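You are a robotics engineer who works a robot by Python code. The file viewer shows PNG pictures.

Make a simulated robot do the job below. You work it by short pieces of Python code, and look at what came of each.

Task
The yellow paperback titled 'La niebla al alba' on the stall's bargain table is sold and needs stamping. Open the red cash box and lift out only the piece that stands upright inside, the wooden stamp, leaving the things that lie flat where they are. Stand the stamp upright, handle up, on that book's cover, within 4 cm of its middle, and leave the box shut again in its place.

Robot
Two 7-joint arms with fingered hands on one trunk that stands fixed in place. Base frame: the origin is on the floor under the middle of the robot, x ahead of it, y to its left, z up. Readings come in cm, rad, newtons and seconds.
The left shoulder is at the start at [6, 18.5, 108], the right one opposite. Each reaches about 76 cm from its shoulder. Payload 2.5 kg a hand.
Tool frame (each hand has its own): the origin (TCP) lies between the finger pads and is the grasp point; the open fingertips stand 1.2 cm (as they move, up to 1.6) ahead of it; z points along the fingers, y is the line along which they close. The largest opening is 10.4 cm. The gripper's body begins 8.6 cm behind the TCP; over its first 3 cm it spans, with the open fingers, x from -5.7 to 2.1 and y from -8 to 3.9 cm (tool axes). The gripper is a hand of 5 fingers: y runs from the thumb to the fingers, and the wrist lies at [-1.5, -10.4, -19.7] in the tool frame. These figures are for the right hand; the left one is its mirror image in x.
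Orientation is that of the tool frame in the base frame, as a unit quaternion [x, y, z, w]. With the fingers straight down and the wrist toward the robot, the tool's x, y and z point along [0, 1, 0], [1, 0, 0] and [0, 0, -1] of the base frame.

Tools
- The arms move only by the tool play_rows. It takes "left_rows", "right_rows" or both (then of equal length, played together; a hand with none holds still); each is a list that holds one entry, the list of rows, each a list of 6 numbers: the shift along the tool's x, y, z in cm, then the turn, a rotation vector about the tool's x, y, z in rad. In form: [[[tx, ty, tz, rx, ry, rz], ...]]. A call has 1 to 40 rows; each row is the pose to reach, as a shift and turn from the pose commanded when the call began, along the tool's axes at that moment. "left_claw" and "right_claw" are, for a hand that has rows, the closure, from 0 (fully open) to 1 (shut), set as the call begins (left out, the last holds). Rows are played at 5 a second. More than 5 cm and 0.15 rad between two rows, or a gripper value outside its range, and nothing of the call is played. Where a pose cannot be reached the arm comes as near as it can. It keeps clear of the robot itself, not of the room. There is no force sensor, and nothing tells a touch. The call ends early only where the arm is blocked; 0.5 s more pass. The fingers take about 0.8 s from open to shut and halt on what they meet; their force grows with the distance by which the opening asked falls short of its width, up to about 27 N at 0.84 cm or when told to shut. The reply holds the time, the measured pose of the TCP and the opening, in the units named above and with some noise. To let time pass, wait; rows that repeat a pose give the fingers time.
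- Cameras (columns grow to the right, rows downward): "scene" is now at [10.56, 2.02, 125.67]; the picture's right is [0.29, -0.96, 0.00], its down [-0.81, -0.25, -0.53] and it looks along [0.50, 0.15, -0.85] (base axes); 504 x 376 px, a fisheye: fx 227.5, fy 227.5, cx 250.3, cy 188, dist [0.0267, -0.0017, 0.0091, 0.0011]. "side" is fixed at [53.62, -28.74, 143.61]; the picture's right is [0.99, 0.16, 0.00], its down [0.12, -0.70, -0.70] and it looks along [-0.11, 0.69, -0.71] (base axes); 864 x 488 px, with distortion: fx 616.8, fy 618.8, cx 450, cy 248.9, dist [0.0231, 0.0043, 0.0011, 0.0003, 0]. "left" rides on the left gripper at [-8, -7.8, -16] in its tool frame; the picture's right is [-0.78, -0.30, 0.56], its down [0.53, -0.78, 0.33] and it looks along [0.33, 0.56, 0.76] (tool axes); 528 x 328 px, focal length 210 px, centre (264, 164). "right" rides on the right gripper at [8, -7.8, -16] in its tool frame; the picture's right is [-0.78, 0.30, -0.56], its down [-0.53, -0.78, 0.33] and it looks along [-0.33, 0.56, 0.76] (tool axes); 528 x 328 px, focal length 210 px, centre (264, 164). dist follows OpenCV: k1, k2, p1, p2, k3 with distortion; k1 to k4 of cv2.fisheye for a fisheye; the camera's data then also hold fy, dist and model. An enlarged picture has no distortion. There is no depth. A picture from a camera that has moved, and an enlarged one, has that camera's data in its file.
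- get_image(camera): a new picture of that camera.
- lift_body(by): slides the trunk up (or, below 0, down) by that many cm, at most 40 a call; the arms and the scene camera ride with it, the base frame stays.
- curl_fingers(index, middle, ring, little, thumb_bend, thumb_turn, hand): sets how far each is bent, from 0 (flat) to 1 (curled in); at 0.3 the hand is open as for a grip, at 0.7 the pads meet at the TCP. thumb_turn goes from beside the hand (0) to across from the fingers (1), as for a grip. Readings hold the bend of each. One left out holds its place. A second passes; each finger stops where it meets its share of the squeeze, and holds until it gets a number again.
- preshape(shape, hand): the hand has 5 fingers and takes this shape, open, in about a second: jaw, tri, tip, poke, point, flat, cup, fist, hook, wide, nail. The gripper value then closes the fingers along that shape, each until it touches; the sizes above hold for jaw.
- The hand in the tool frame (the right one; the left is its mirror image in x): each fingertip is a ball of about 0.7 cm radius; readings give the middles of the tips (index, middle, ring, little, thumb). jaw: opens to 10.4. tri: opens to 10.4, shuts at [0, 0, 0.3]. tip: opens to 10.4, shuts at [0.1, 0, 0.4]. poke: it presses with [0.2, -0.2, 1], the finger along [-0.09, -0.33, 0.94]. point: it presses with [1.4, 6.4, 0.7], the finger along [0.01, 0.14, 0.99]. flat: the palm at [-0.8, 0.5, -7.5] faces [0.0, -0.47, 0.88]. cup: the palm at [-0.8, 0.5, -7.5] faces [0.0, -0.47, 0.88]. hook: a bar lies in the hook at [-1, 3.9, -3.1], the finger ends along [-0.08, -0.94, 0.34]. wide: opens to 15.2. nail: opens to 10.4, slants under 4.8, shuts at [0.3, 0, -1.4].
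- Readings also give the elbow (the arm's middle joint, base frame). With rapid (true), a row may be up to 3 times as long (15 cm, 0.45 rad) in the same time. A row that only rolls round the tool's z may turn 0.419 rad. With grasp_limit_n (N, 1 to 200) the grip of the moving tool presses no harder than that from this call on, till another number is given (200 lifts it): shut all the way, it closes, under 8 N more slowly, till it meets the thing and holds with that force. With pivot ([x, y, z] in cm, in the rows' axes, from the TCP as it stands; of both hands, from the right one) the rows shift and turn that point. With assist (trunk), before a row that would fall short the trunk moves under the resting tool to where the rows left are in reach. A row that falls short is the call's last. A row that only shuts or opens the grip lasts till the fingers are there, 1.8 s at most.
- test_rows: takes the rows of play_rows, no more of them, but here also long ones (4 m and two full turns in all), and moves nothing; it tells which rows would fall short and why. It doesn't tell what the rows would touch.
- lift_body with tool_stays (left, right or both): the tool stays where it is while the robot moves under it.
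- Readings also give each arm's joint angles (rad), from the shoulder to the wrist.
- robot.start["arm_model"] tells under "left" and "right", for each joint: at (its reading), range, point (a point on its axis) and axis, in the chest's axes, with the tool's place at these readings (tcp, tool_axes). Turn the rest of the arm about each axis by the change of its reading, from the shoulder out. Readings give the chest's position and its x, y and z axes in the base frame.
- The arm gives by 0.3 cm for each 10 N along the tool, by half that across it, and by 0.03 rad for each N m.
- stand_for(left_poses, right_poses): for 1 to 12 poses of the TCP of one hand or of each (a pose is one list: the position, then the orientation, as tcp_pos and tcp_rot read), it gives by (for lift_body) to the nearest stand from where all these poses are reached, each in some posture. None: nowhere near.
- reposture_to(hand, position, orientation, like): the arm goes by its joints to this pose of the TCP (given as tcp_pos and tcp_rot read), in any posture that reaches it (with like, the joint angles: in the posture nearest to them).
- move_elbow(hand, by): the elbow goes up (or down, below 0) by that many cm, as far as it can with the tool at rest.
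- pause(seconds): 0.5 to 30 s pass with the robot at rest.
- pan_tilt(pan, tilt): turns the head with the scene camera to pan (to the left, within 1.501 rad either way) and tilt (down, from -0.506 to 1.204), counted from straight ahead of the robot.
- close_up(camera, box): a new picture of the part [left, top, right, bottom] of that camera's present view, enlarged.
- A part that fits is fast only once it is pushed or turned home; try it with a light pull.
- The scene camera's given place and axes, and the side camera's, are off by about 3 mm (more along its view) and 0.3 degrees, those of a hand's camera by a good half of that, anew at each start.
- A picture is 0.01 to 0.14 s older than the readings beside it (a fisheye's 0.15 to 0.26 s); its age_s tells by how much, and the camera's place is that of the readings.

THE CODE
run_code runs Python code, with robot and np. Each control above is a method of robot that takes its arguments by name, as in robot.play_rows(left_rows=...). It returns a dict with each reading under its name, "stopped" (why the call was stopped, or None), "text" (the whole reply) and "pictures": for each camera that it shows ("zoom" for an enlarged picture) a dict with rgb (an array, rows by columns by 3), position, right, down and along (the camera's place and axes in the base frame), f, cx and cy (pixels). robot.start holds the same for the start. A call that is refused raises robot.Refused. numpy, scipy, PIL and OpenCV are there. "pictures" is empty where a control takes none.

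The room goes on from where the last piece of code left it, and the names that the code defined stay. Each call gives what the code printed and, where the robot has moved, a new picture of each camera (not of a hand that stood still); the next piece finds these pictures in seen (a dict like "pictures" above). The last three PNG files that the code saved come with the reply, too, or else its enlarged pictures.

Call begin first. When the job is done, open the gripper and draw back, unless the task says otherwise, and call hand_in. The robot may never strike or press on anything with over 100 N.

Request:
begin()

```text
The code runs in /workdir/runs/start0.
time: 0.0
left_tcp_pos: [34.27, 36.09, 97.44]
left_tcp_rot: [0.707, 0.707, 0.001, 0.0]
left_width: 10.35
left_shape: jaw
left_bend: [0.3, 0.3, 0.3, 0.3, 0.3, 0.97]
left_fingertips: [[-0.58, 5.82, 0.26], [1.13, 5.92, 0.43], [2.78, 6.06, -0.01], [4.35, 5.73, -1.88], [0.05, -5.93, 0.14]]
left_joint angles: [-0.284, 1.23, 0.927, 2.194, 1.391, -1.663, 0.342]
left_elbow: [5.09, 44.68, 100.69]
right_tcp_pos: [43.67, 6.44, 100.27]
right_tcp_rot: [0.708, 0.707, 0.0, 0.001]
right_width: 10.37
right_shape: jaw
right_bend: [0.3, 0.3, 0.3, 0.3, 0.3, 0.97]
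right_fingertips: [[0.57, 5.79, 0.28], [-1.11, 5.92, 0.45], [-2.81, 5.95, -0.02], [-4.3, 5.7, -1.88], [0.03, -5.91, 0.25]]
right_joint angles: [1.923, 0.161, -1.506, 1.698, -1.855, 1.623, -1.62]
right_elbow: [31.32, -20.99, 117.54]
trunk travel left (down, up): [-47.5, 46.5]
chest position: [0.14, -0.09, 108.05]
chest axes: [[1.0, 0.0, 0.0], [0.0, 1.0, 0.0], [0.0, 0.0, 1.0]]
head pan, tilt: [0.298, 1.016]
at 0 s; pictures: scene, right, left, side
```

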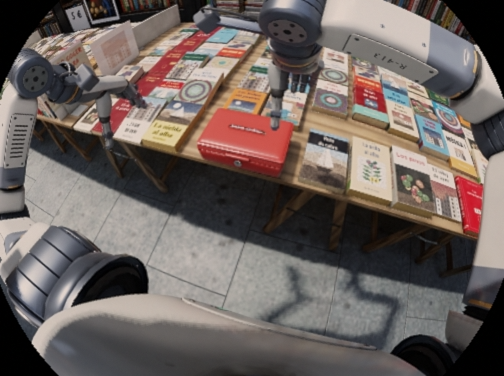

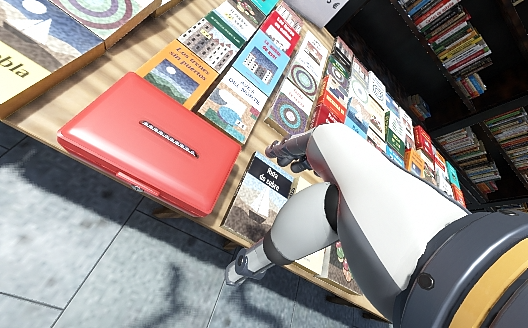

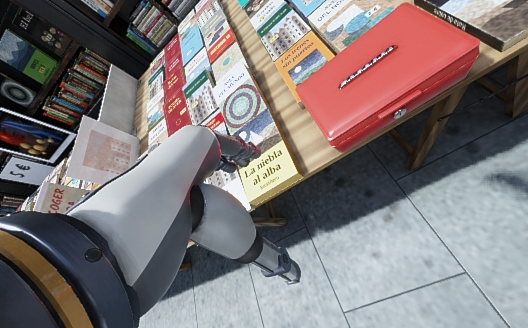

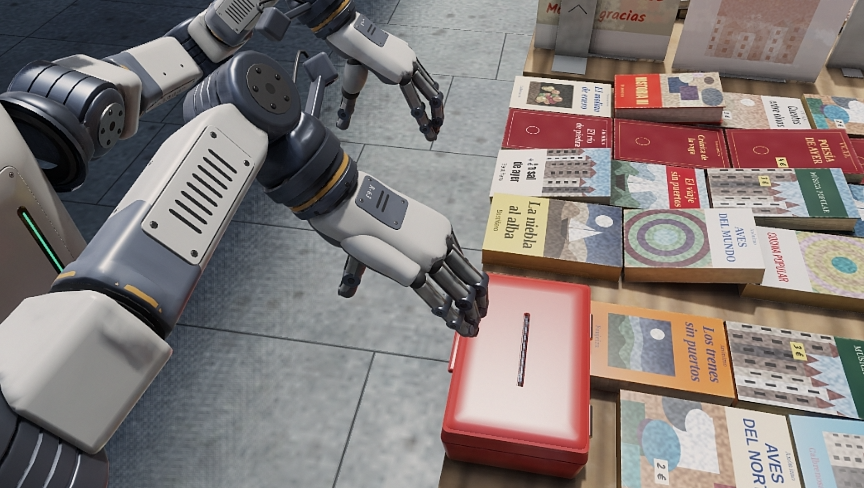

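```python
from PIL import Image
import cv2
print(robot.start.keys())
for k,v in robot.start['pictures'].items():
    print(k,{a:b for a,b in v.items() if a!='rgb'})
print(robot.start['arm_model'])
a=robot.close_up(camera='scene',box=[180,90,310,190])
b=robot.close_up(camera='left',box=[280,0,500,165])
c=robot.close_up(camera='right',box=[40,60,260,230])
print(a['text'])
```

```text
dict_keys(['stopped', 'text', 'time', 'left_tcp_pos', 'left_tcp_rot', 'left_width', 'left_shape', 'left_bend', 'left_fingertips', 'left_joint angles', 'left_elbow', 'right_tcp_pos', 'right_tcp_rot', 'right_width', 'right_shape', 'right_bend', 'right_fingertips', 'right_joint angles', 'right_elbow', 'trunk travel left (down, up)', 'chest position', 'chest axes', 'head pan, tilt', 'pictures', 'arm_model'])
scene {'position': array([ 10.56,   2.02, 125.67]), 'right': array([ 0.2941, -0.9558,  0.    ]), 'down': array([-0.8124, -0.25  , -0.5268]), 'along': array([ 0.5035,  0.1549, -0.85  ]), 'f': 227.5, 'cx': 250.3, 'cy': 188.0, 'fy': 227.5, 'dist': array([ 0.0267, -0.0017,  0.0091,  0.0011]), 'model': 'fisheye', 'age_s': 0.207}
right {'position': array([ 36.  ,  14.43, 116.42]), 'right': array([ 0.2958, -0.7768,  0.556 ]), 'down': array([-0.7783, -0.5334, -0.3312]), 'along': array([ 0.5539, -0.3348, -0.7624]), 'f': 210.5, 'cx': 264.0, 'cy': 164.0, 'age_s': 0.023}
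left {'position': array([ 26.63,  28.23, 113.55]), 'right': array([-0.2955, -0.776 , -0.5571]), 'down': array([-0.7771,  0.5345, -0.3323]), 'along': array([ 0.5557,  0.3348, -0.7611]), 'f': 210.5, 'cx': 264.0, 'cy': 164.0, 'age_s': 0.041}
side {'position': array([ 53.62, -28.74, 143.61]), 'right': array([0.9866, 0.1632, 0.    ]), 'down': array([ 0.1164, -0.7039, -0.7007]), 'along': array([-0.1143,  0.6913, -0.7135]), 'f': 616.8, 'cx': 450.0, 'cy': 248.9, 'fy': 618.8, 'dist': array([0.0231, 0.0043, 0.0011, 0.0003, 0.    ]), 'model': 'radial', 'age_s': 0.044}
{'left': {'at': [-0.28379, 1.23098, 0.92764, 2.1944, 1.39068, -1.6633, 0.34139], 'range': [[-1.15192, 2.96706], [-0.40143, 2.56563], [-2.56563, 2.56563], [0.03491, 2.51327], [-2.86234, 2.86234], [-2.00713, 2.00713], [-3.00197, 3.00197]], 'point': [[6.0, 12.62, 0.0], [6.0, 18.5, 0.0], [5.24, 26.14, -2.59], [5.06, 44.49, -7.53], [11.59, 43.55, -2.08], [23.85, 37.65, 9.2], [27.16, 37.64, 4.81]], 'axis': [[0.0, -1.0, 0.0], [0.96, 0.0, -0.28], [0.0933, -0.9428, 0.32], [0.6099, -0.1999, -0.7669], [-0.6934, 0.334, -0.6385], [-0.2684, -0.942, -0.2014], [-0.6018, 0.0007, 0.7987]], 'slides': [False, False, False, False, False, False, False], 'tcp': [34.29, 36.13, -10.52], 'tool_axes': [[0.0011, 1.0, -0.0001], [1.0, -0.0011, 0.0], [0.0, -0.0001, -1.0]]}, 'right': {'at': [1.92423, 0.16127, -1.50657, 1.69838, -1.85511, 1.62263, -1.61984], 'range': [[-1.15192, 2.96706], [-0.40143, 2.56563], [-2.56563, 2.56563], [0.03491, 2.51327], [-2.86234, 2.86234], [-2.00713, 2.00713], [-3.00197, 3.00197]], 'point': [[6.0, -12.62, 0.0], [6.0, -18.5, 0.0], [13.5, -19.8, 2.77], [31.26, -20.87, 9.45], [33.21, -12.63, 10.75], [33.37, 5.0, 12.02], [36.68, 5.0, 7.62]], 'axis': [[0.0, -1.0, 0.0], [0.3461, 0.0, -0.9382], [0.926, -0.1606, 0.3416], [-0.355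, -0.0634, 0.9327], [0.0093, 0.9974, 0.0713], [-0.7977, 0.0504, -0.6009], [0.6016, -0.0005, -0.7988]], 'slides': [False, False, False, False, False, False, False], 'tcp': [43.81, 6.49, -7.71], 'tool_axes': [[0.0014, 1.0, 0.0004], [1.0, -0.0014, -0.0002], [-0.0002, 0.0004, -1.0]]}}
3.55 times; it has an f, cx and cy of its own
at 0 s; pictures: 002_zoom.png, 003_zoom.png, 004_zoom.png
```

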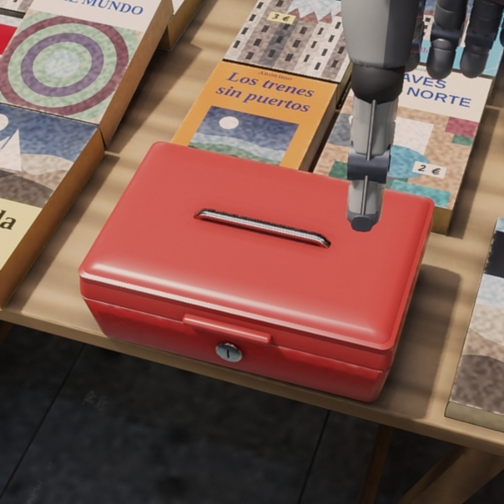

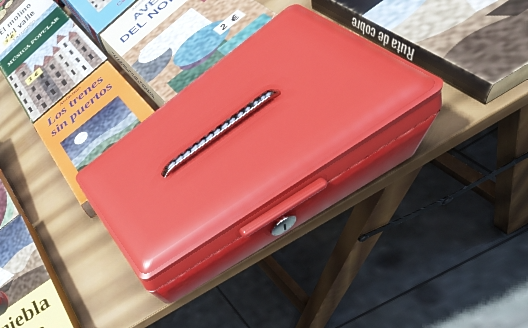

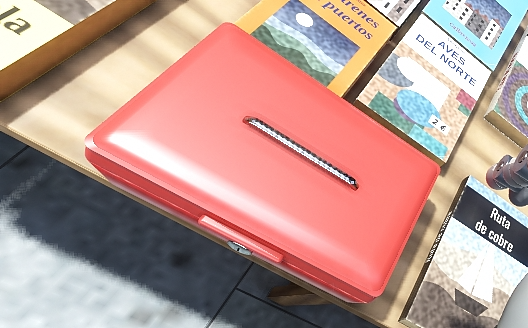

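```python
from scipy.spatial.transform import Rotation as Rot
def ray(P,u,v):
    f=P['f'];fy=P.get('fy',f)
    m=P.get('model')
    if m=='fisheye':
        K=np.array([[f,0,P['cx']],[0,fy,P['cy']],[0,0,1.]])
        xd=(u-P['cx'])/f; yd=(v-P['cy'])/fy
        td=np.hypot(xd,yd); k=P['dist']; t=td
        for i in range(30):
            t=td/(1+k[0]*t**2+k[1]*t**4+k[2]*t**6+k[3]*t**8)
        d=np.array([np.sin(t)*xd/td,np.sin(t)*yd/td,np.cos(t)])
    elif m=='radial':
        K=np.array([[f,0,P['cx']],[0,fy,P['cy']],[0,0,1.]])
        q=cv2.undistortPoints(np.array([[[u,v]]],float),K,np.array(P['dist']))[0,0]
        d=np.array([q[0],q[1],1])
    else:
        d=np.array([(u-P['cx'])/f,(v-P['cy'])/fy,1])
    w=d[0]*np.array(P['right'])+d[1]*np.array(P['down'])+d[2]*np.array(P['along'])
    return np.array(P['position'],float),w/np.linalg.norm(w)
def proj(P,X):
    X=np.array(X,float)-P['position']
    c=np.array([X@P['right'],X@P['down'],X@P['along']])
    f=P['f'];fy=P.get('fy',f);m=P.get('model')
    if m=='fisheye':
        r=np.hypot(c[0],c[1]);t=np.arctan2(r,c[2]);k=P['dist']
        td=t*(1+k[0]*t**2+k[1]*t**4+k[2]*t**6+k[3]*t**8)
        return np.array([P['cx']+f*td*c[0]/r,P['cy']+fy*td*c[1]/r])
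    if m=='radial':
        K=np.array([[f,0,P['cx']],[0,fy,P['cy']],[0,0,1.]])
        return cv2.projectPoints(c[None],np.zeros(3),np.zeros(3),K,np.array(P['dist']))[0][0,0]
    return np.array([P['cx']+f*c[0]/c[2],P['cy']+fy*c[1]/c[2]])
def tri(*obs):
    A=np.zeros((3,3));b=np.zeros(3);R=[]
    for P,u,v in obs:
        o,d=ray(P,u,v);M=np.eye(3)-np.outer(d,d);A+=M;b+=M@o;R.append((o,M))
    X=np.linalg.solve(A,b)
    return X.round(2),[round(float(np.linalg.norm(M@(X-o))),2) for o,M in R]
def onz(P,u,v,z):
    o,d=ray(P,u,v);return (o+d*(z-o[2])/d[2]).round(2)
A=a['pictures']['zoom'];B=b['pictures']['zoom'];C=c['pictures']['zoom']
S0=robot.start['pictures']
d=robot.close_up(camera='side',box=[420,250,640,488]);D=d['pictures']['zoom']
e=robot.close_up(camera='side',box=[460,170,660,300]);E=e['pictures']['zoom']
print(D['rgb'].shape,E['rgb'].shape)
print('lock',tri((A,229,352),(B,284,225),(C,239,248)))
print('lip L',tri((A,184,320),(B,243,234),(C,199,221)))
print('lip R',tri((A,269,340),(B,326,183),(C,282,263)))
print('handle L',tri((A,197,215),(B,164,175),(C,246,120)))
print('handle R',tri((A,329,245),(B,277,93),(C,357,187)))
```

```text
(486, 864, 3) (486, 864, 3)
lock (array([46.72, 17.09, 75.34]), [0.33, 0.34, 0.41])
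lip L (array([46.5 , 20.51, 78.23]), [0.37, 0.37, 0.44])
lip R (array([46.5 , 13.62, 78.19]), [0.33, 0.4, 0.48])
handle L (array([55.45, 22.53, 80.16]), [0.38, 0.29, 0.41])
handle R (array([55.69, 11.58, 79.84]), [0.3, 0.26, 0.37])
at 0 s; pictures: 005_zoom.png, 006_zoom.png
```

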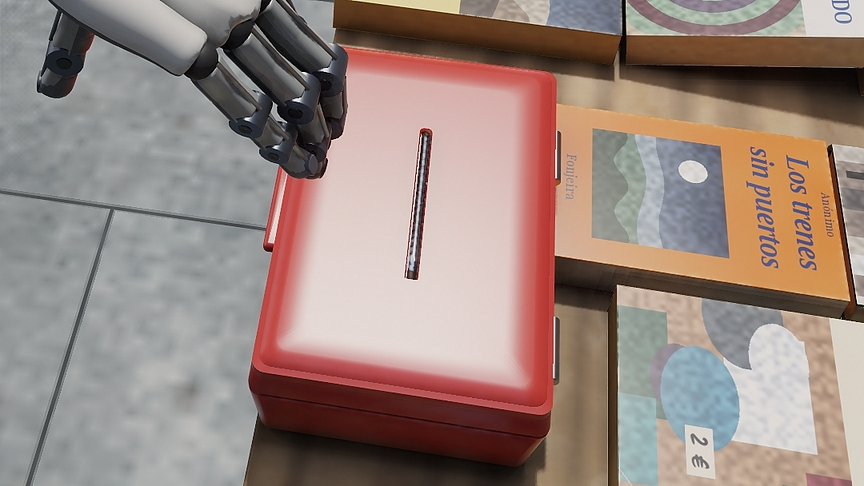

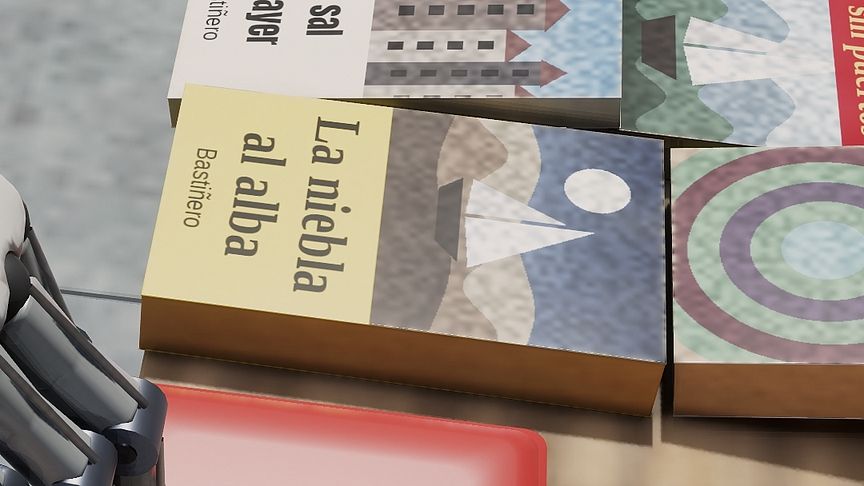

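```python
print('handle L',tri((A,197,215),(B,164,175),(C,246,120),(D,426,129)))
print('handle R',tri((A,329,245),(B,277,93),(C,357,187),(D,411,279)))
print('lip R',tri((A,269,340),(B,326,183),(C,282,263),(D,265,248)))
print('box bottom front right',tri((A,372,400),(D,264,425)), )
print('lid front right seam',tri((A,389,372),(D,252,394),(B,440,108)), )
print('lid back right top',tri((A,434,199),(D,551,410)), )
print('lid back left top',tri((A,156,143),(D,555,73),(C,225,23)), )
print('lid front left top',tri((A,80,272),(B,143,279),(C,85,143)), )
for z in (70,71,72,73):
    print(z,onz(D,520,466,z),onz(D,264,425,z),onz(A,372,400,z),onz(E,650,414,z),onz(E,140,349,z))
for z in (77,78,79):
    print('hinge',z,onz(D,557,131,z),onz(D,557,180,z),onz(D,557,317,z),onz(D,557,384,z))
f_=robot.close_up(camera='scene',box=[130,60,240,170]);F=f_['pictures']['zoom']
g_=robot.close_up(camera='left',box=[200,80,330,220]);G=g_['pictures']['zoom']
h_=robot.close_up(camera='scene',box=[220,145,265,180]);H=h_['pictures']['zoom']
```

```text
handle L (array([55.28, 22.52, 80.39]), [0.41, 0.32, 0.38, 0.11])
handle R (array([55.38, 11.64, 80.21]), [0.35, 0.37, 0.28, 0.11])
lip R (array([46.47, 13.63, 78.26]), [0.33, 0.42, 0.47, 0.02])
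box bottom front right (array([47.79,  5.26, 72.57]), [0.01, 0.01])
lid front right seam (array([47.39,  4.71, 77.05]), [0.35, 0.22, 0.31])
lid back right top (array([63.21,  4.71, 80.3 ]), [0.15, 0.15])
lid back left top (array([63.24, 29.21, 79.68]), [0.39, 0.22, 0.5])
lid front left top (array([47.27, 29.16, 79.88]), [0.46, 0.38, 0.42])
70 [63.06  6.43 70.  ] [47.57  6.48 70.  ] [49.6   5.42 70.  ] [69.34 39.97 70.  ] [47.51 40.19 70.  ]
71 [62.93  5.95 71.  ] [47.66  6.   71.  ] [48.9   5.36 71.  ] [69.12 39.04 71.  ] [47.59 39.25 71.  ]
72 [62.8   5.48 72.  ] [47.74  5.52 72.  ] [48.2  5.3 72. ] [68.91 38.1  72.  ] [47.68 38.32 72.  ]
73 [62.67  5.   73.  ] [47.82  5.05 73.  ] [47.5   5.24 73.  ] [68.7  37.17 73.  ] [47.76 37.38 73.  ]
hinge 77 [64.   26.67 77.  ] [64.02 22.61 77.  ] [64.08 12.56 77.  ] [64.1   8.25 77.  ]
hinge 78 [63.85 25.84 78.  ] [63.87 21.84 78.  ] [63.92 11.94 78.  ] [63.95  7.69 78.  ]
hinge 79 [63.69 25.01 79.  ] [63.71 21.07 79.  ] [63.77 11.32 79.  ] [63.79  7.14 79.  ]
at 0 s; pictures: 007_zoom.png, 008_zoom.png, 009_zoom.png
```

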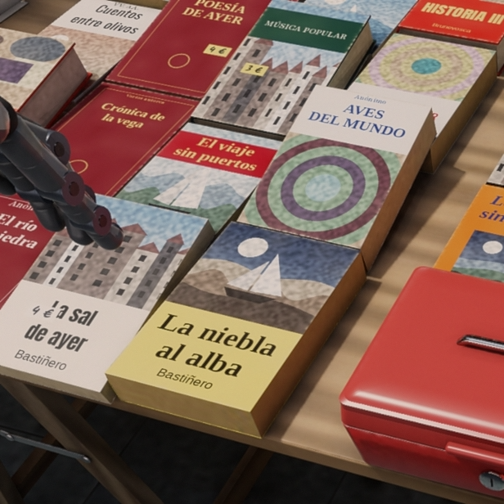

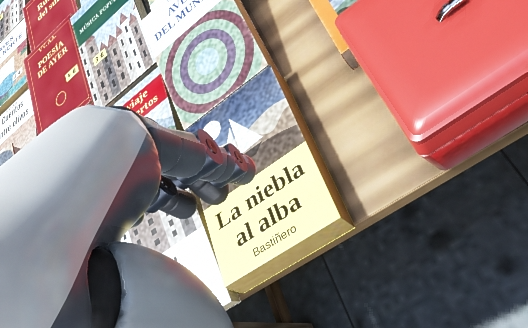

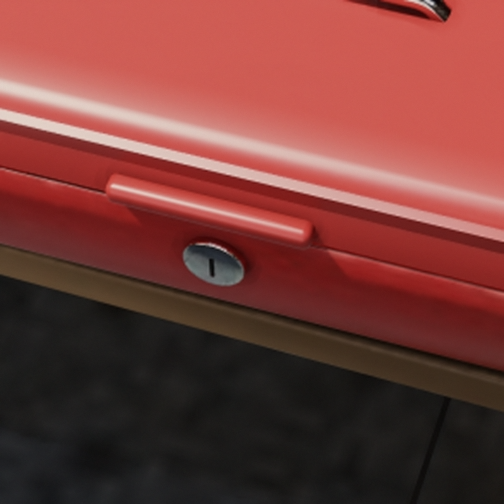

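```python
bk=[tri((E,184,85),(F,105,373),(G,226,289)),tri((E,141,296),(F,251,412),(G,340,219)),tri((E,665,362),(F,361,251),(G,270,67)),tri((E,664,140),(F,229,222))]
for q in bk: print(q)
print('center',np.mean([q[0] for q in bk],0))
print('book bottom fr',tri((E,140,349),(F,261,438),(G,354,228)))
print('book bottom br',tri((E,650,414),(F,366,277)))
print('moon',tri((E,598,191),(F,252,248)))
print('lock',tri((H,213,266),(B,285,226),(C,238,247)))
print('lipL',tri((H,108,188),(B,242,233),(C,198,222)))
print('lipR',tri((H,311,233),(B,326,183),(C,281,264),(D,265,248)))
i_=robot.close_up(camera='side',box=[430,320,510,400]);I=i_['pictures']['zoom']
j_=robot.close_up(camera='side',box=[500,400,620,488]);J=j_['pictures']['zoom']
k_=robot.close_up(camera='left',box=[365,85,435,135]);K=k_['pictures']['zoom']
```

```text
(array([47.89, 51.93, 75.38]), [0.13, 0.32, 0.31])
(array([47.74, 38.38, 75.2 ]), [0.16, 0.36, 0.32])
(array([69.05, 38.01, 75.29]), [0.17, 0.46, 0.38])
(array([69.17, 51.33, 75.62]), [0.07, 0.07])
center [58.4625 44.9125 75.3725]
book bottom fr (array([47.82, 38.45, 71.96]), [0.16, 0.27, 0.26])
book bottom br (array([68.74, 37.33, 72.86]), [0.02, 0.02])
moon (array([66.24, 47.34, 75.71]), [0.02, 0.02])
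lock (array([46.7 , 17.13, 75.23]), [0.32, 0.24, 0.33])
lipL (array([46.42, 20.52, 78.41]), [0.36, 0.46, 0.52])
lipR (array([46.45, 13.61, 78.3 ]), [0.45, 0.45, 0.54, 0.02])
at 0 s; pictures: 010_zoom.png, 011_zoom.png, 012_zoom.png
```

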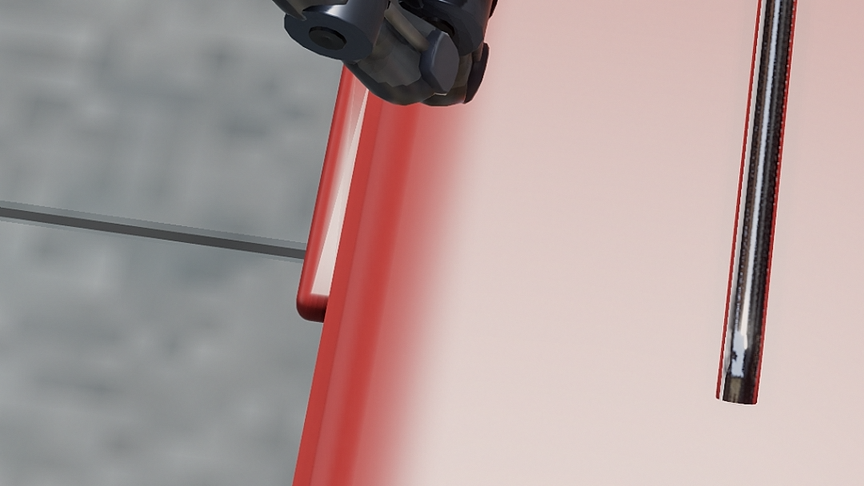

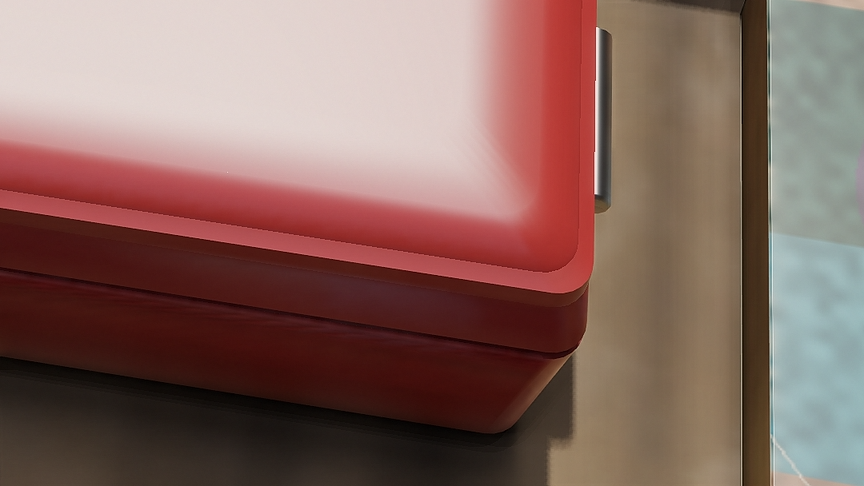

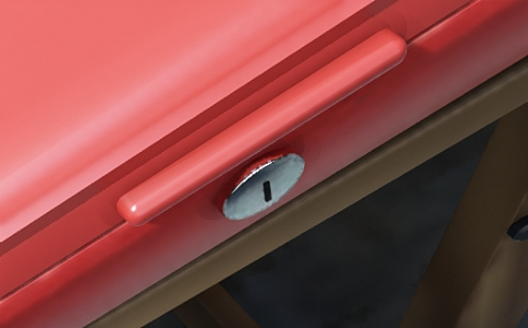

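```python
state=dict(robot.start)
def upd(r):
    for k,v in r.items():
        if k not in('pictures',): state[k]=v
    return r
def pose(h):
    return np.array(state[h+'_tcp_pos'],float),Rot.from_quat(state[h+'_tcp_rot'])
def RP(p,yaw=0,roll=0):
    p=np.radians(p)
    M=np.array([[0,1,0],[np.sin(p),0,np.cos(p)],[np.cos(p),0,-np.sin(p)]]).T
    return Rot.from_euler('z',yaw,degrees=True)*Rot.from_matrix(M)*Rot.from_euler('z',roll,degrees=True)
cmd={}
def cur(h):
    return cmd.get(h) or pose(h)
def rel(h,poses):
    p0,R0=cur(h)
    return [list(map(float,np.r_[R0.inv().apply(np.array(p)-p0),(R0.inv()*R).as_rotvec()])) for p,R in poses]
def interp(h,way,step=2.5,ang=0.1):
    p0,R0=cur(h);out=[]
    for p,R in way:
        p=np.array(p,float);rv=(R0.inv()*R).as_rotvec()
        n=int(max(1,np.ceil(np.linalg.norm(p-p0)/step),np.ceil(np.linalg.norm(rv)/ang)))
        for i in range(1,n+1): out.append((p0+(p-p0)*i/n,R0*Rot.from_rotvec(rv*i/n)))
        p0,R0=p,R
    return out
def show(h):
    p,R=pose(h)
    print(h,'t',state['time'],'tcp',p,'zaxis',R.apply([0,0,1]).round(3),'yaxis',R.apply([0,1,0]).round(3),'w',state[h+'_width'])
    print('  tips',(p+R.apply(np.array(state[h+'_fingertips']))).round(2).tolist())
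    print('  joints',state[h+'_joint angles'],'elbow',state[h+'_elbow'],'chest',state['chest position'],'bend',state[h+'_bend'])
def go(h,way,step=2.5,ang=0.1,claw=None,quiet=False,**kw):
    ps=interp(h,way,step,ang)
    while ps:
        ch,ps=ps[:40],ps[40:]
        args={h+'_rows':[rel(h,ch)]}
        if claw is not None: args[h+'_claw']=claw
        r=upd(robot.play_rows(**args,**kw))
        p,R=pose(h)
        err=np.linalg.norm(p-ch[-1][0]);ea=(R.inv()*ch[-1][1]).magnitude()
        if r['stopped'] or err>0.6 or ea>0.04:
            print('STOP',r['stopped'],err,ea);print(r['text']);cmd.pop(h,None);break
        cmd[h]=ch[-1]
    if not quiet: show(h)
    return r
def test(h,way):
    r=robot.test_rows(**{h+'_rows':[rel(h,way)]});print(r['text']);return r
def PQ(p,R): return list(map(float,np.r_[p,R.as_quat()]))
for ps in ([PQ([47,19,79],RP(10))],[PQ([47,19,79],RP(25))],[PQ([47,19,79],RP(25)),PQ([55,19,91],RP(55)),PQ([69,19,92],RP(80))],[PQ([55,17,77],RP(90)),PQ([58.5,45,80],RP(90))]):
    print(robot.stand_for(left_poses=ps)['text'])
test('right',[([34,-22,100],RP(90))])
test('left',[([38,20,90],RP(50)),([40,19,80],RP(25)),([47,19,79],RP(25)),([55,19,91],RP(55)),([69,19,92],RP(80))])
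```

```text
by: 0.0
by: 0.0
by: 0.0
by: None
every row is in reach
right fingertips at the last pose, as now bent (base frame): [[39.9, -21.3, 99.7], [40.0, -23.0, 99.6], [40.0, -24.7, 100.0], [39.8, -26.2, 101.9], [28.2, -21.9, 99.8]]
left hand would fall short: row 1, 2, 3, 4 (row 1: joint 4 at its end (1 is at the shoulder); short by 11.7 cm and 0.454 rad; another posture of the arm reaches the last pose; with assist the robot looks for a place from which the rows are in reach)
left fingertips at the last pose, as now bent (base frame): [[74.8, 18.4, 92.7], [74.9, 20.1, 92.6], [74.9, 21.8, 93.0], [74.3, 23.3, 94.9], [63.2, 19.0, 90.8]]
at 0 s; pictures: scene, side
```

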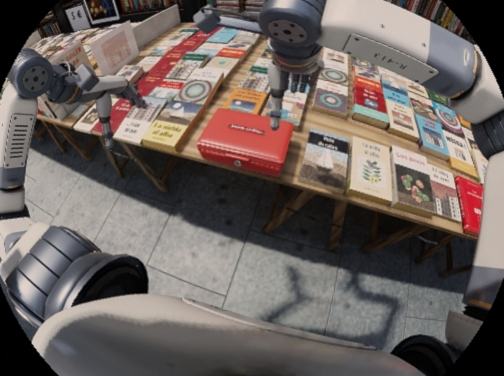

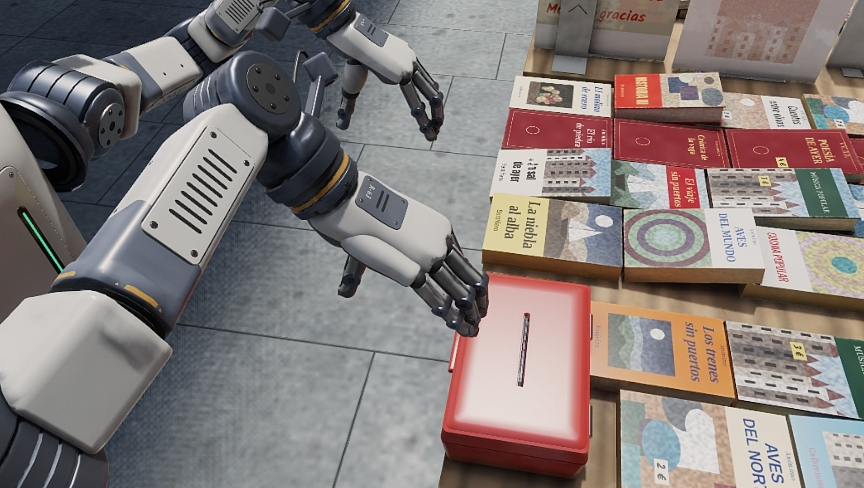

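```python
from scipy.optimize import least_squares
AM=robot.start['arm_model']
def fk(h,q,chest=None,full=False):
    m=AM[h]; chest=np.array(state['chest position'] if chest is None else chest,float)
    R=np.eye(3);t=np.zeros(3);pts=[]
    for i in range(7):
        a=np.array(m['axis'][i]);a=a/np.linalg.norm(a);p=np.array(m['point'][i])
        pts.append(R@p+t+chest)
        Ri=Rot.from_rotvec(a*(q[i]-m['at'][i])).as_matrix()
        t=t+R@(p-Ri@p);R=R@Ri
    P=R@np.array(m['tcp'])+t+chest
    T=Rot.from_matrix(R@np.array(m['tool_axes']).T)
    return (P,T,pts) if full else (P,T)
def ik(h,p,R,q0,chest=None,w=0.02):
    rg=np.array(AM[h]['range']);q0=np.clip(q0,rg[:,0]+.03,rg[:,1]-.03)
    def f(q):
        P,T=fk(h,q,chest)
        return np.r_[P-p,20*(T.inv()*R).as_rotvec(),w*(q-q0)]
    s=least_squares(f,q0,bounds=(rg[:,0]+.02,rg[:,1]-.02))
    return s.x,float(np.linalg.norm(s.fun[:6]))
print(fk('left',state['left_joint angles'])[0],pose('left')[0])
for cz in (108,100,92):
    print('chest',cz)
    q=np.array([0,0.3,0,1.2,0,0,0.])
    for p,R in [([47,19,79],RP(25)),([55,19,91],RP(55)),([69,19,92],RP(80)),([55,17,77],RP(90)),([58.5,45,80],RP(90))]:
        q,e=ik('left',np.array(p),R,q,[0,0,cz]);print(p,q.round(2),round(e,2),fk('left',q,[0,0,cz],True)[2][3].round(0))
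r=go('right',[([34,-22,100],RP(90))])
```

```text
[34.42632276 36.02877487 97.49190572] [34.27 36.09 97.44]
chest 108
[47, 19, 79] [-0.34  0.07  0.02  1.83  0.06  0.29  0.01] 0.0 [-1. 20. 82.]
[55, 19, 91] [ 0.32  0.12  0.    2.09  0.08 -1.15  0.06] 0.0 [16. 22. 83.]
[69, 19, 92] [ 1.16  0.07 -0.04  0.91  0.08 -1.25 -0.01] 0.0 [31. 20. 99.]
[55, 17, 77] [ 0.52  0.06 -0.06  1.58  0.05 -1.45  0.06] 0.0 [21. 20. 86.]
[58.5, 45, 80] [ 0.98  0.54  0.23  0.69  0.44 -1.21 -0.59] 0.0 [26. 33. 97.]
chest 100
[47, 19, 79] [-0.34  0.07  0.04  2.14  0.04 -0.02  0.04] 0.0 [-1. 20. 74.]
[55, 19, 91] [ 0.57  0.14 -0.    2.13  0.11 -1.44  0.07] 0.0 [22. 22. 79.]
[69, 19, 92] [ 1.36  0.07 -0.06  0.81  0.09 -1.36 -0.01] 0.0 [33. 20. 96.]
[55, 17, 77] [ 0.68  0.07 -0.06  1.66  0.07 -1.69  0.07] 0.0 [24. 20. 80.]
[58.5, 45, 80] [ 1.11  0.56  0.2   0.78  0.39 -1.41 -0.53] 0.0 [27. 33. 92.]
chest 92
[47, 19, 79] [-0.23  0.09  0.05  2.38  0.02 -0.37  0.09] 0.0 [ 2. 21. 65.]
[55, 19, 91] [ 0.87  0.14 -0.01  2.07  0.13 -1.67  0.08] 0.0 [28. 22. 76.]
[69, 19, 92] [ 1.67  0.06 -0.07  0.49  0.09 -1.34 -0.02] 0.0 [33. 20. 97.]
[55, 17, 77] [ 0.89  0.07 -0.07  1.65  0.09 -1.89  0.08] 0.0 [28. 20. 77.]
[58.5, 45, 80] [ 1.34  0.57  0.15  0.71  0.32 -1.53 -0.51] 0.0 [28. 33. 89.]
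right t 3.1 tcp [ 34.22 -22.06  99.97] zaxis [ 0.001  0.001 -1.   ] yaxis [ 1.    -0.     0.001] w 10.37
  tips [[40.01, -21.49, 99.7], [40.14, -23.17, 99.53], [40.17, -24.87, 99.99], [39.92, -26.36, 101.85], [28.31, -22.03, 99.71]]
  joints [1.906, 1.408, -1.304, 2.447, -1.634, 1.583, -2.11] elbow [11.67, -44.97, 110.46] chest [0.15, -0.08, 108.05] bend [0.3, 0.3, 0.3, 0.3, 0.3, 0.97]
at 3 s; pictures: scene, right, side
```

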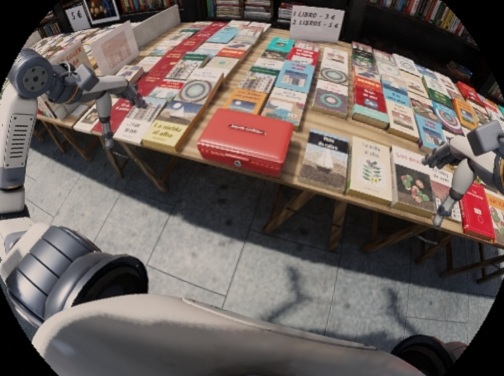

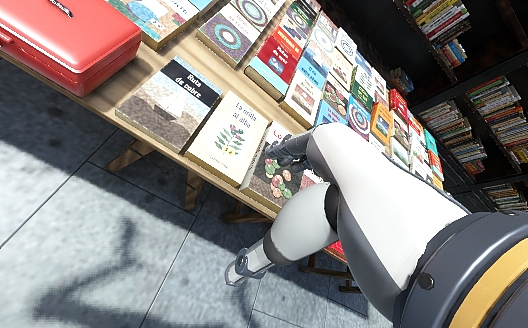

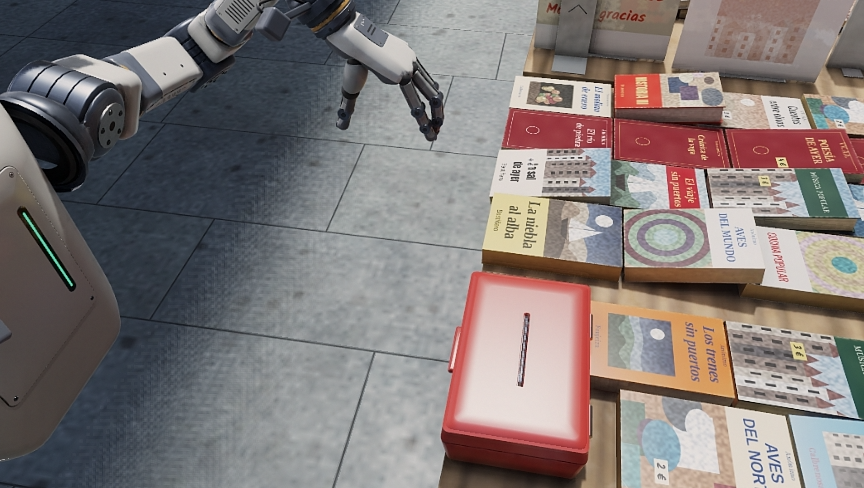

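```python
q,e=ik('left',np.array([44,25,97]),RP(35),np.array([0.2,0.3,0,2.0,0,-0.5,0]));print(q.round(2),e)
q0=np.array(state['left_joint angles'])
for s in np.linspace(0,1,9):
    P,T=fk('left',q0+(q-q0)*s);print(P.round(1),T.apply([0,0,1]).round(2))
robot.close_up(camera='scene',box=[290,40,490,240])
robot.close_up(camera='scene',box=[110,10,300,160])
for p in (90,80,70): print(p,robot.stand_for(left_poses=[PQ([55,17,77],RP(p))])['text'],robot.stand_for(left_poses=[PQ([58.5,45,80],RP(p,20))])['text'],robot.stand_for(left_poses=[PQ([58.5,45,80],RP(p,0))])['text'])
```

```text
[-0.21  0.27  0.38  2.49  0.51 -0.71 -0.03] 0.985488501710233
[34.4 36.  97.5] [ 0. -0. -1.]
[36.3 35.7 95.4] [ 0.1  -0.02 -0.99]
[38.1 34.9 93.8] [ 0.21 -0.04 -0.98]
[39.7 33.7 92.6] [ 0.32 -0.05 -0.95]
[41.2 32.3 92. ] [ 0.43 -0.06 -0.9 ]
[42.5 30.6 92.1] [ 0.54 -0.06 -0.84]
[43.6 28.8 92.9] [ 0.64 -0.06 -0.77]
[44.3 27.  94.4] [ 0.74 -0.04 -0.67]
[44.6 25.4 96.6] [ 0.83 -0.02 -0.56]
90 by: 0.0 by: -10.0 by: None
80 by: 0.0 by: -10.0 by: -10.0
70 by: 0.0 by: -10.0 by: -10.0
at 3 s; pictures: scene, side, 022_zoom.png, 023_zoom.png
```

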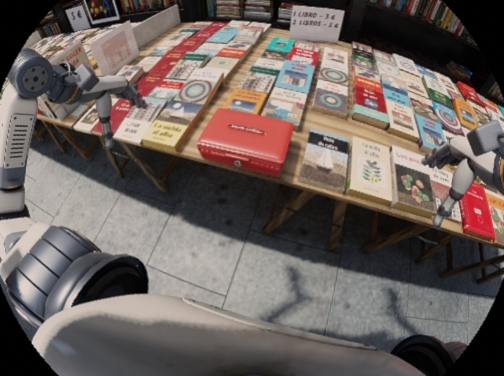

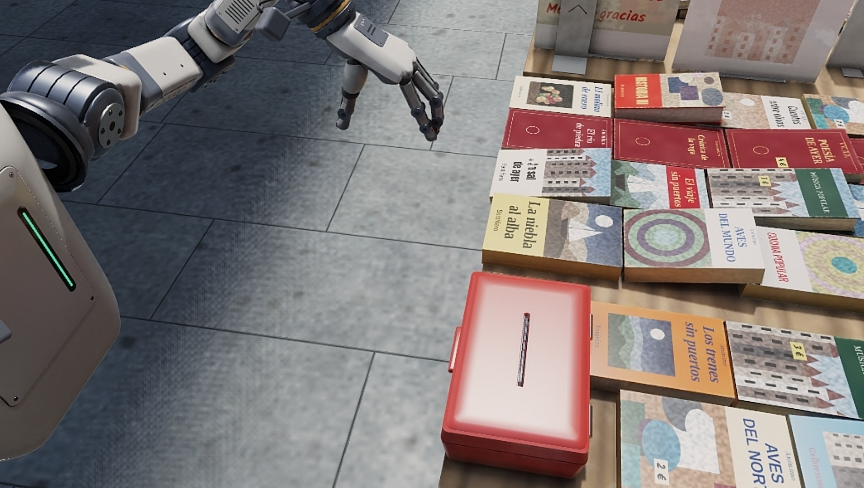

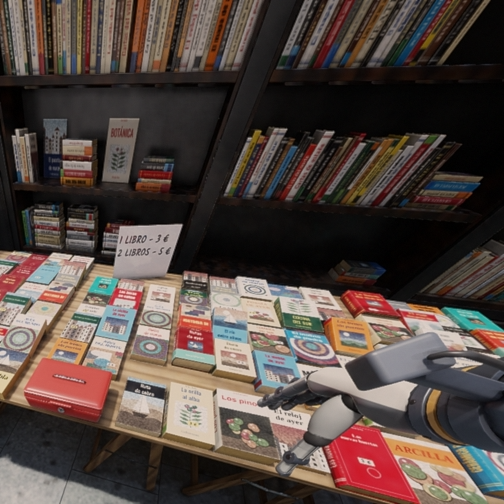

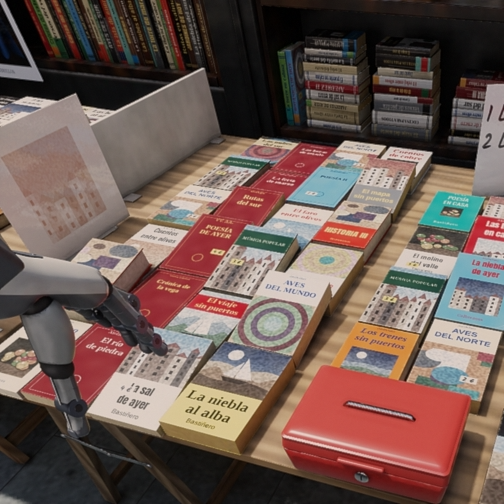

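```python
q,e=ik('left',np.array([45,24,93]),RP(35),np.array([0.0,0.3,0,2.0,0,-0.5,0]));print(q.round(2),e)
r=upd(robot.reposture_to(hand='left',position=[45,24,93],orientation=list(RP(35).as_quat()),like=list(q)));cmd.pop('left',None)
print(r['text']);show('left')
```

```text
[-0.31  0.31  0.24  2.44  0.24 -0.55  0.17] 1.9085418913800033e-05
time: 6.3
left_tcp_pos: [44.97, 24.09, 93.06]
left_tcp_rot: [0.626, 0.628, 0.328, 0.327]
left_width: 10.38
left_shape: jaw
left_bend: [0.3, 0.3, 0.3, 0.3, 0.3, 0.97]
left_fingertips: [[-0.58, 5.82, 0.26], [1.13, 5.92, 0.43], [2.78, 6.06, -0.01], [4.35, 5.73, -1.88], [0.05, -5.93, 0.14]]
left_joint angles: [-0.396, 0.862, 0.042, 2.442, -0.49, -0.644, 1.23]
left_elbow: [0.98, 39.11, 91.24]
right_tcp_pos: [34.24, -22.03, 99.97]
right_tcp_rot: [0.708, 0.707, 0.0, 0.001]
right_width: 10.37
right_shape: jaw
right_bend: [0.3, 0.3, 0.3, 0.3, 0.3, 0.97]
right_fingertips: [[0.57, 5.79, 0.28], [-1.11, 5.92, 0.45], [-2.81, 5.95, -0.02], [-4.3, 5.7, -1.88], [0.03, -5.91, 0.25]]
right_joint angles: [1.906, 1.405, -1.306, 2.447, -1.635, 1.583, -2.107]
right_elbow: [11.81, -44.86, 110.47]
trunk travel left (down, up): [-47.5, 46.5]
chest position: [0.14, -0.09, 108.09]
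chest axes: [[1.0, 0.0, 0.0], [0.0, 1.0, 0.0], [0.0, 0.0, 1.0]]
head pan, tilt: [0.298, 1.016]
left t 6.3 tcp [44.97 24.09 93.06] zaxis [ 0.821  0.003 -0.571] yaxis [0.571 0.002 0.821] w 10.38
  tips [[48.51, 23.52, 97.69], [48.7, 25.23, 97.67], [48.42, 26.88, 98.04], [46.69, 28.45, 98.84], [41.7, 24.13, 88.11]]
  joints [-0.396, 0.862, 0.042, 2.442, -0.49, -0.644, 1.23] elbow [0.98, 39.11, 91.24] chest [0.14, -0.09, 108.09] bend [0.3, 0.3, 0.3, 0.3, 0.3, 0.97]
at 6 s; pictures: scene, left, side
```

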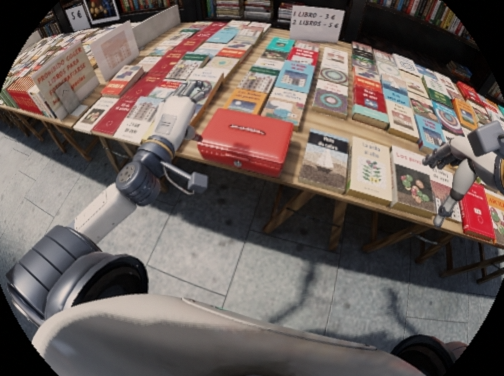

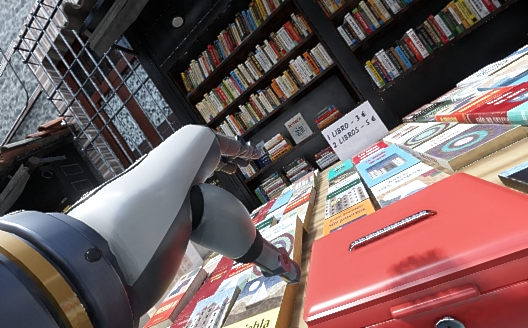

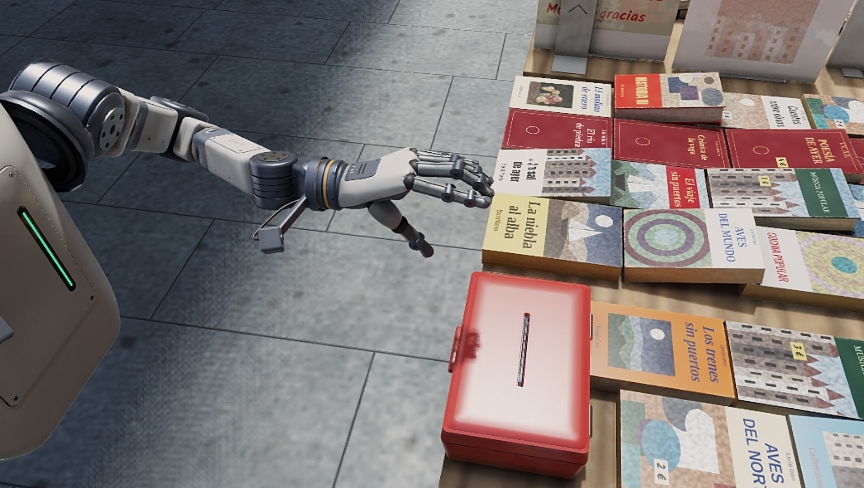

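```python
r=go('left',[([41,20,83],RP(20))])
ims=[]
for cl in (0.0,0.3,0.5,0.7):
    r=go('left',[cur('left')]*5,claw=cl,quiet=True)
    print(cl,state['left_width'],state['left_bend'],state['left_fingertips'])
    z=robot.close_up(camera='side',box=[300,230,500,400])['pictures']['zoom']
    ims.append(z['rgb'])
Image.fromarray(np.vstack([np.hstack(ims[:2]),np.hstack(ims[2:])])).save('m.png')
```

```text
left t 8.2 tcp [40.99 19.97 82.75] zaxis [ 0.94   0.    -0.341] yaxis [0.341 0.    0.94 ] w 10.38
  tips [[43.22, 19.39, 88.13], [43.41, 21.1, 88.17], [43.05, 22.75, 88.45], [41.18, 24.32, 88.78], [39.1, 20.02, 77.13]]
  joints [-0.485, 0.628, -0.344, 2.032, -1.984, -0.757, 2.314] elbow [-2.76, 33.89, 87.38] chest [0.14, -0.09, 108.09] bend [0.3, 0.3, 0.3, 0.3, 0.3, 0.97]
0.0 10.38 [0.3, 0.3, 0.3, 0.3, 0.3, 0.97] [[-0.58, 5.82, 0.26], [1.13, 5.92, 0.43], [2.78, 6.06, -0.01], [4.35, 5.73, -1.88], [0.05, -5.93, 0.14]]
0.3 7.4 [0.42, 0.42, 0.42, 0.43, 0.42, 0.99] [[-0.53, 4.3, 0.47], [1.12, 4.33, 0.37], [2.72, 4.45, 0.04], [4.25, 4.34, -1.24], [-0.12, -4.32, 0.3]]
0.5 5.15 [0.5, 0.5, 0.5, 0.5, 0.5, 1.0] [[-0.59, 3.31, 0.32], [1.05, 3.24, 0.39], [2.7, 3.39, 0.01], [4.19, 3.65, -1.28], [-0.04, -3.41, 0.3]]
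0.7 3.05 [0.58, 0.58, 0.58, 0.58, 0.59, 1.0] [[-0.54, 2.32, 0.34], [1.1, 2.24, 0.42], [2.74, 2.34, -0.01], [4.3, 2.45, -1.25], [-0.02, -2.28, 0.21]]
at 14 s; pictures: scene, left, side, m.png
```

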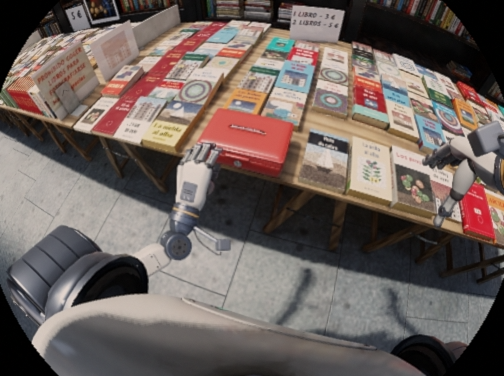

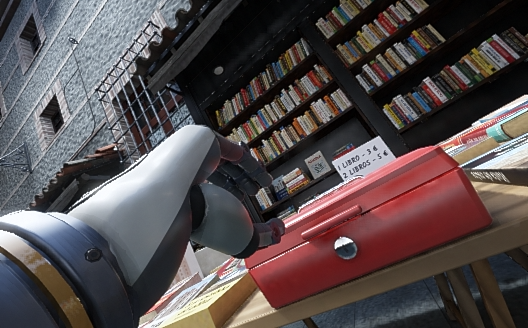

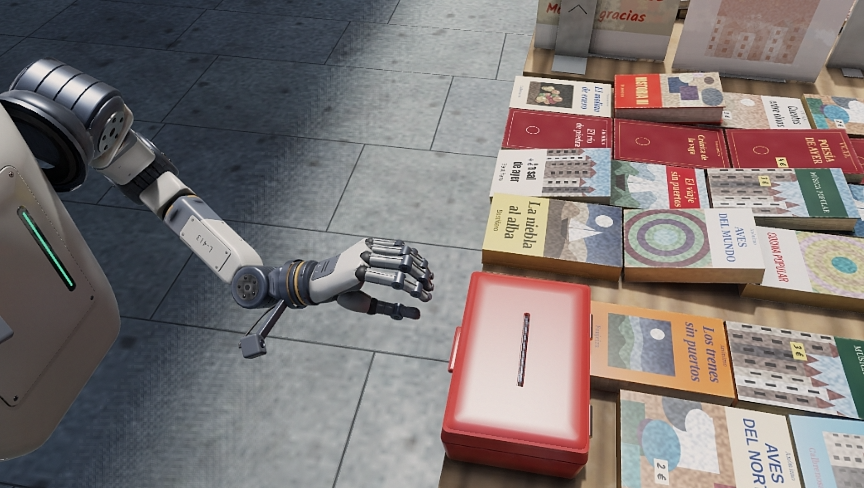

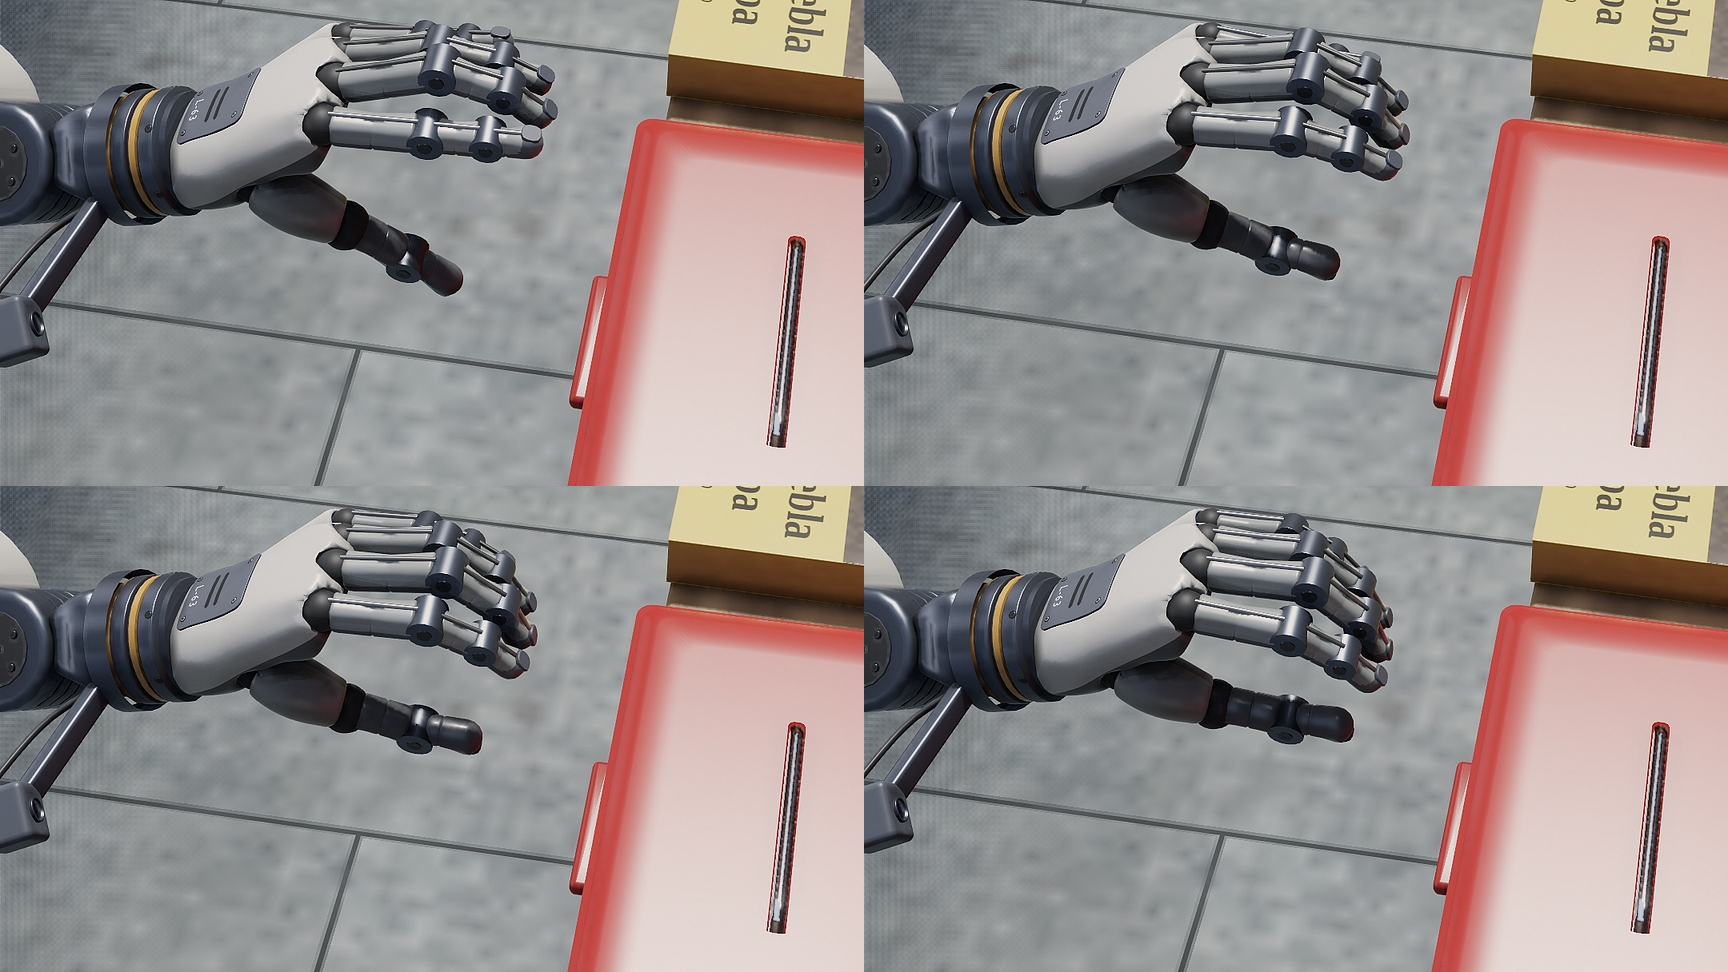

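```python
L1=robot.close_up(camera='left',box=[280,180,400,270])['pictures']['zoom']
L2=robot.close_up(camera='left',box=[400,130,528,260])['pictures']['zoom']
S1=robot.close_up(camera='side',box=[430,310,510,390])['pictures']['zoom']
print(L1['position'])
```

```text
[23.29 12.11 81.12]
at 14 s; pictures: 046_zoom.png, 047_zoom.png, 048_zoom.png
```

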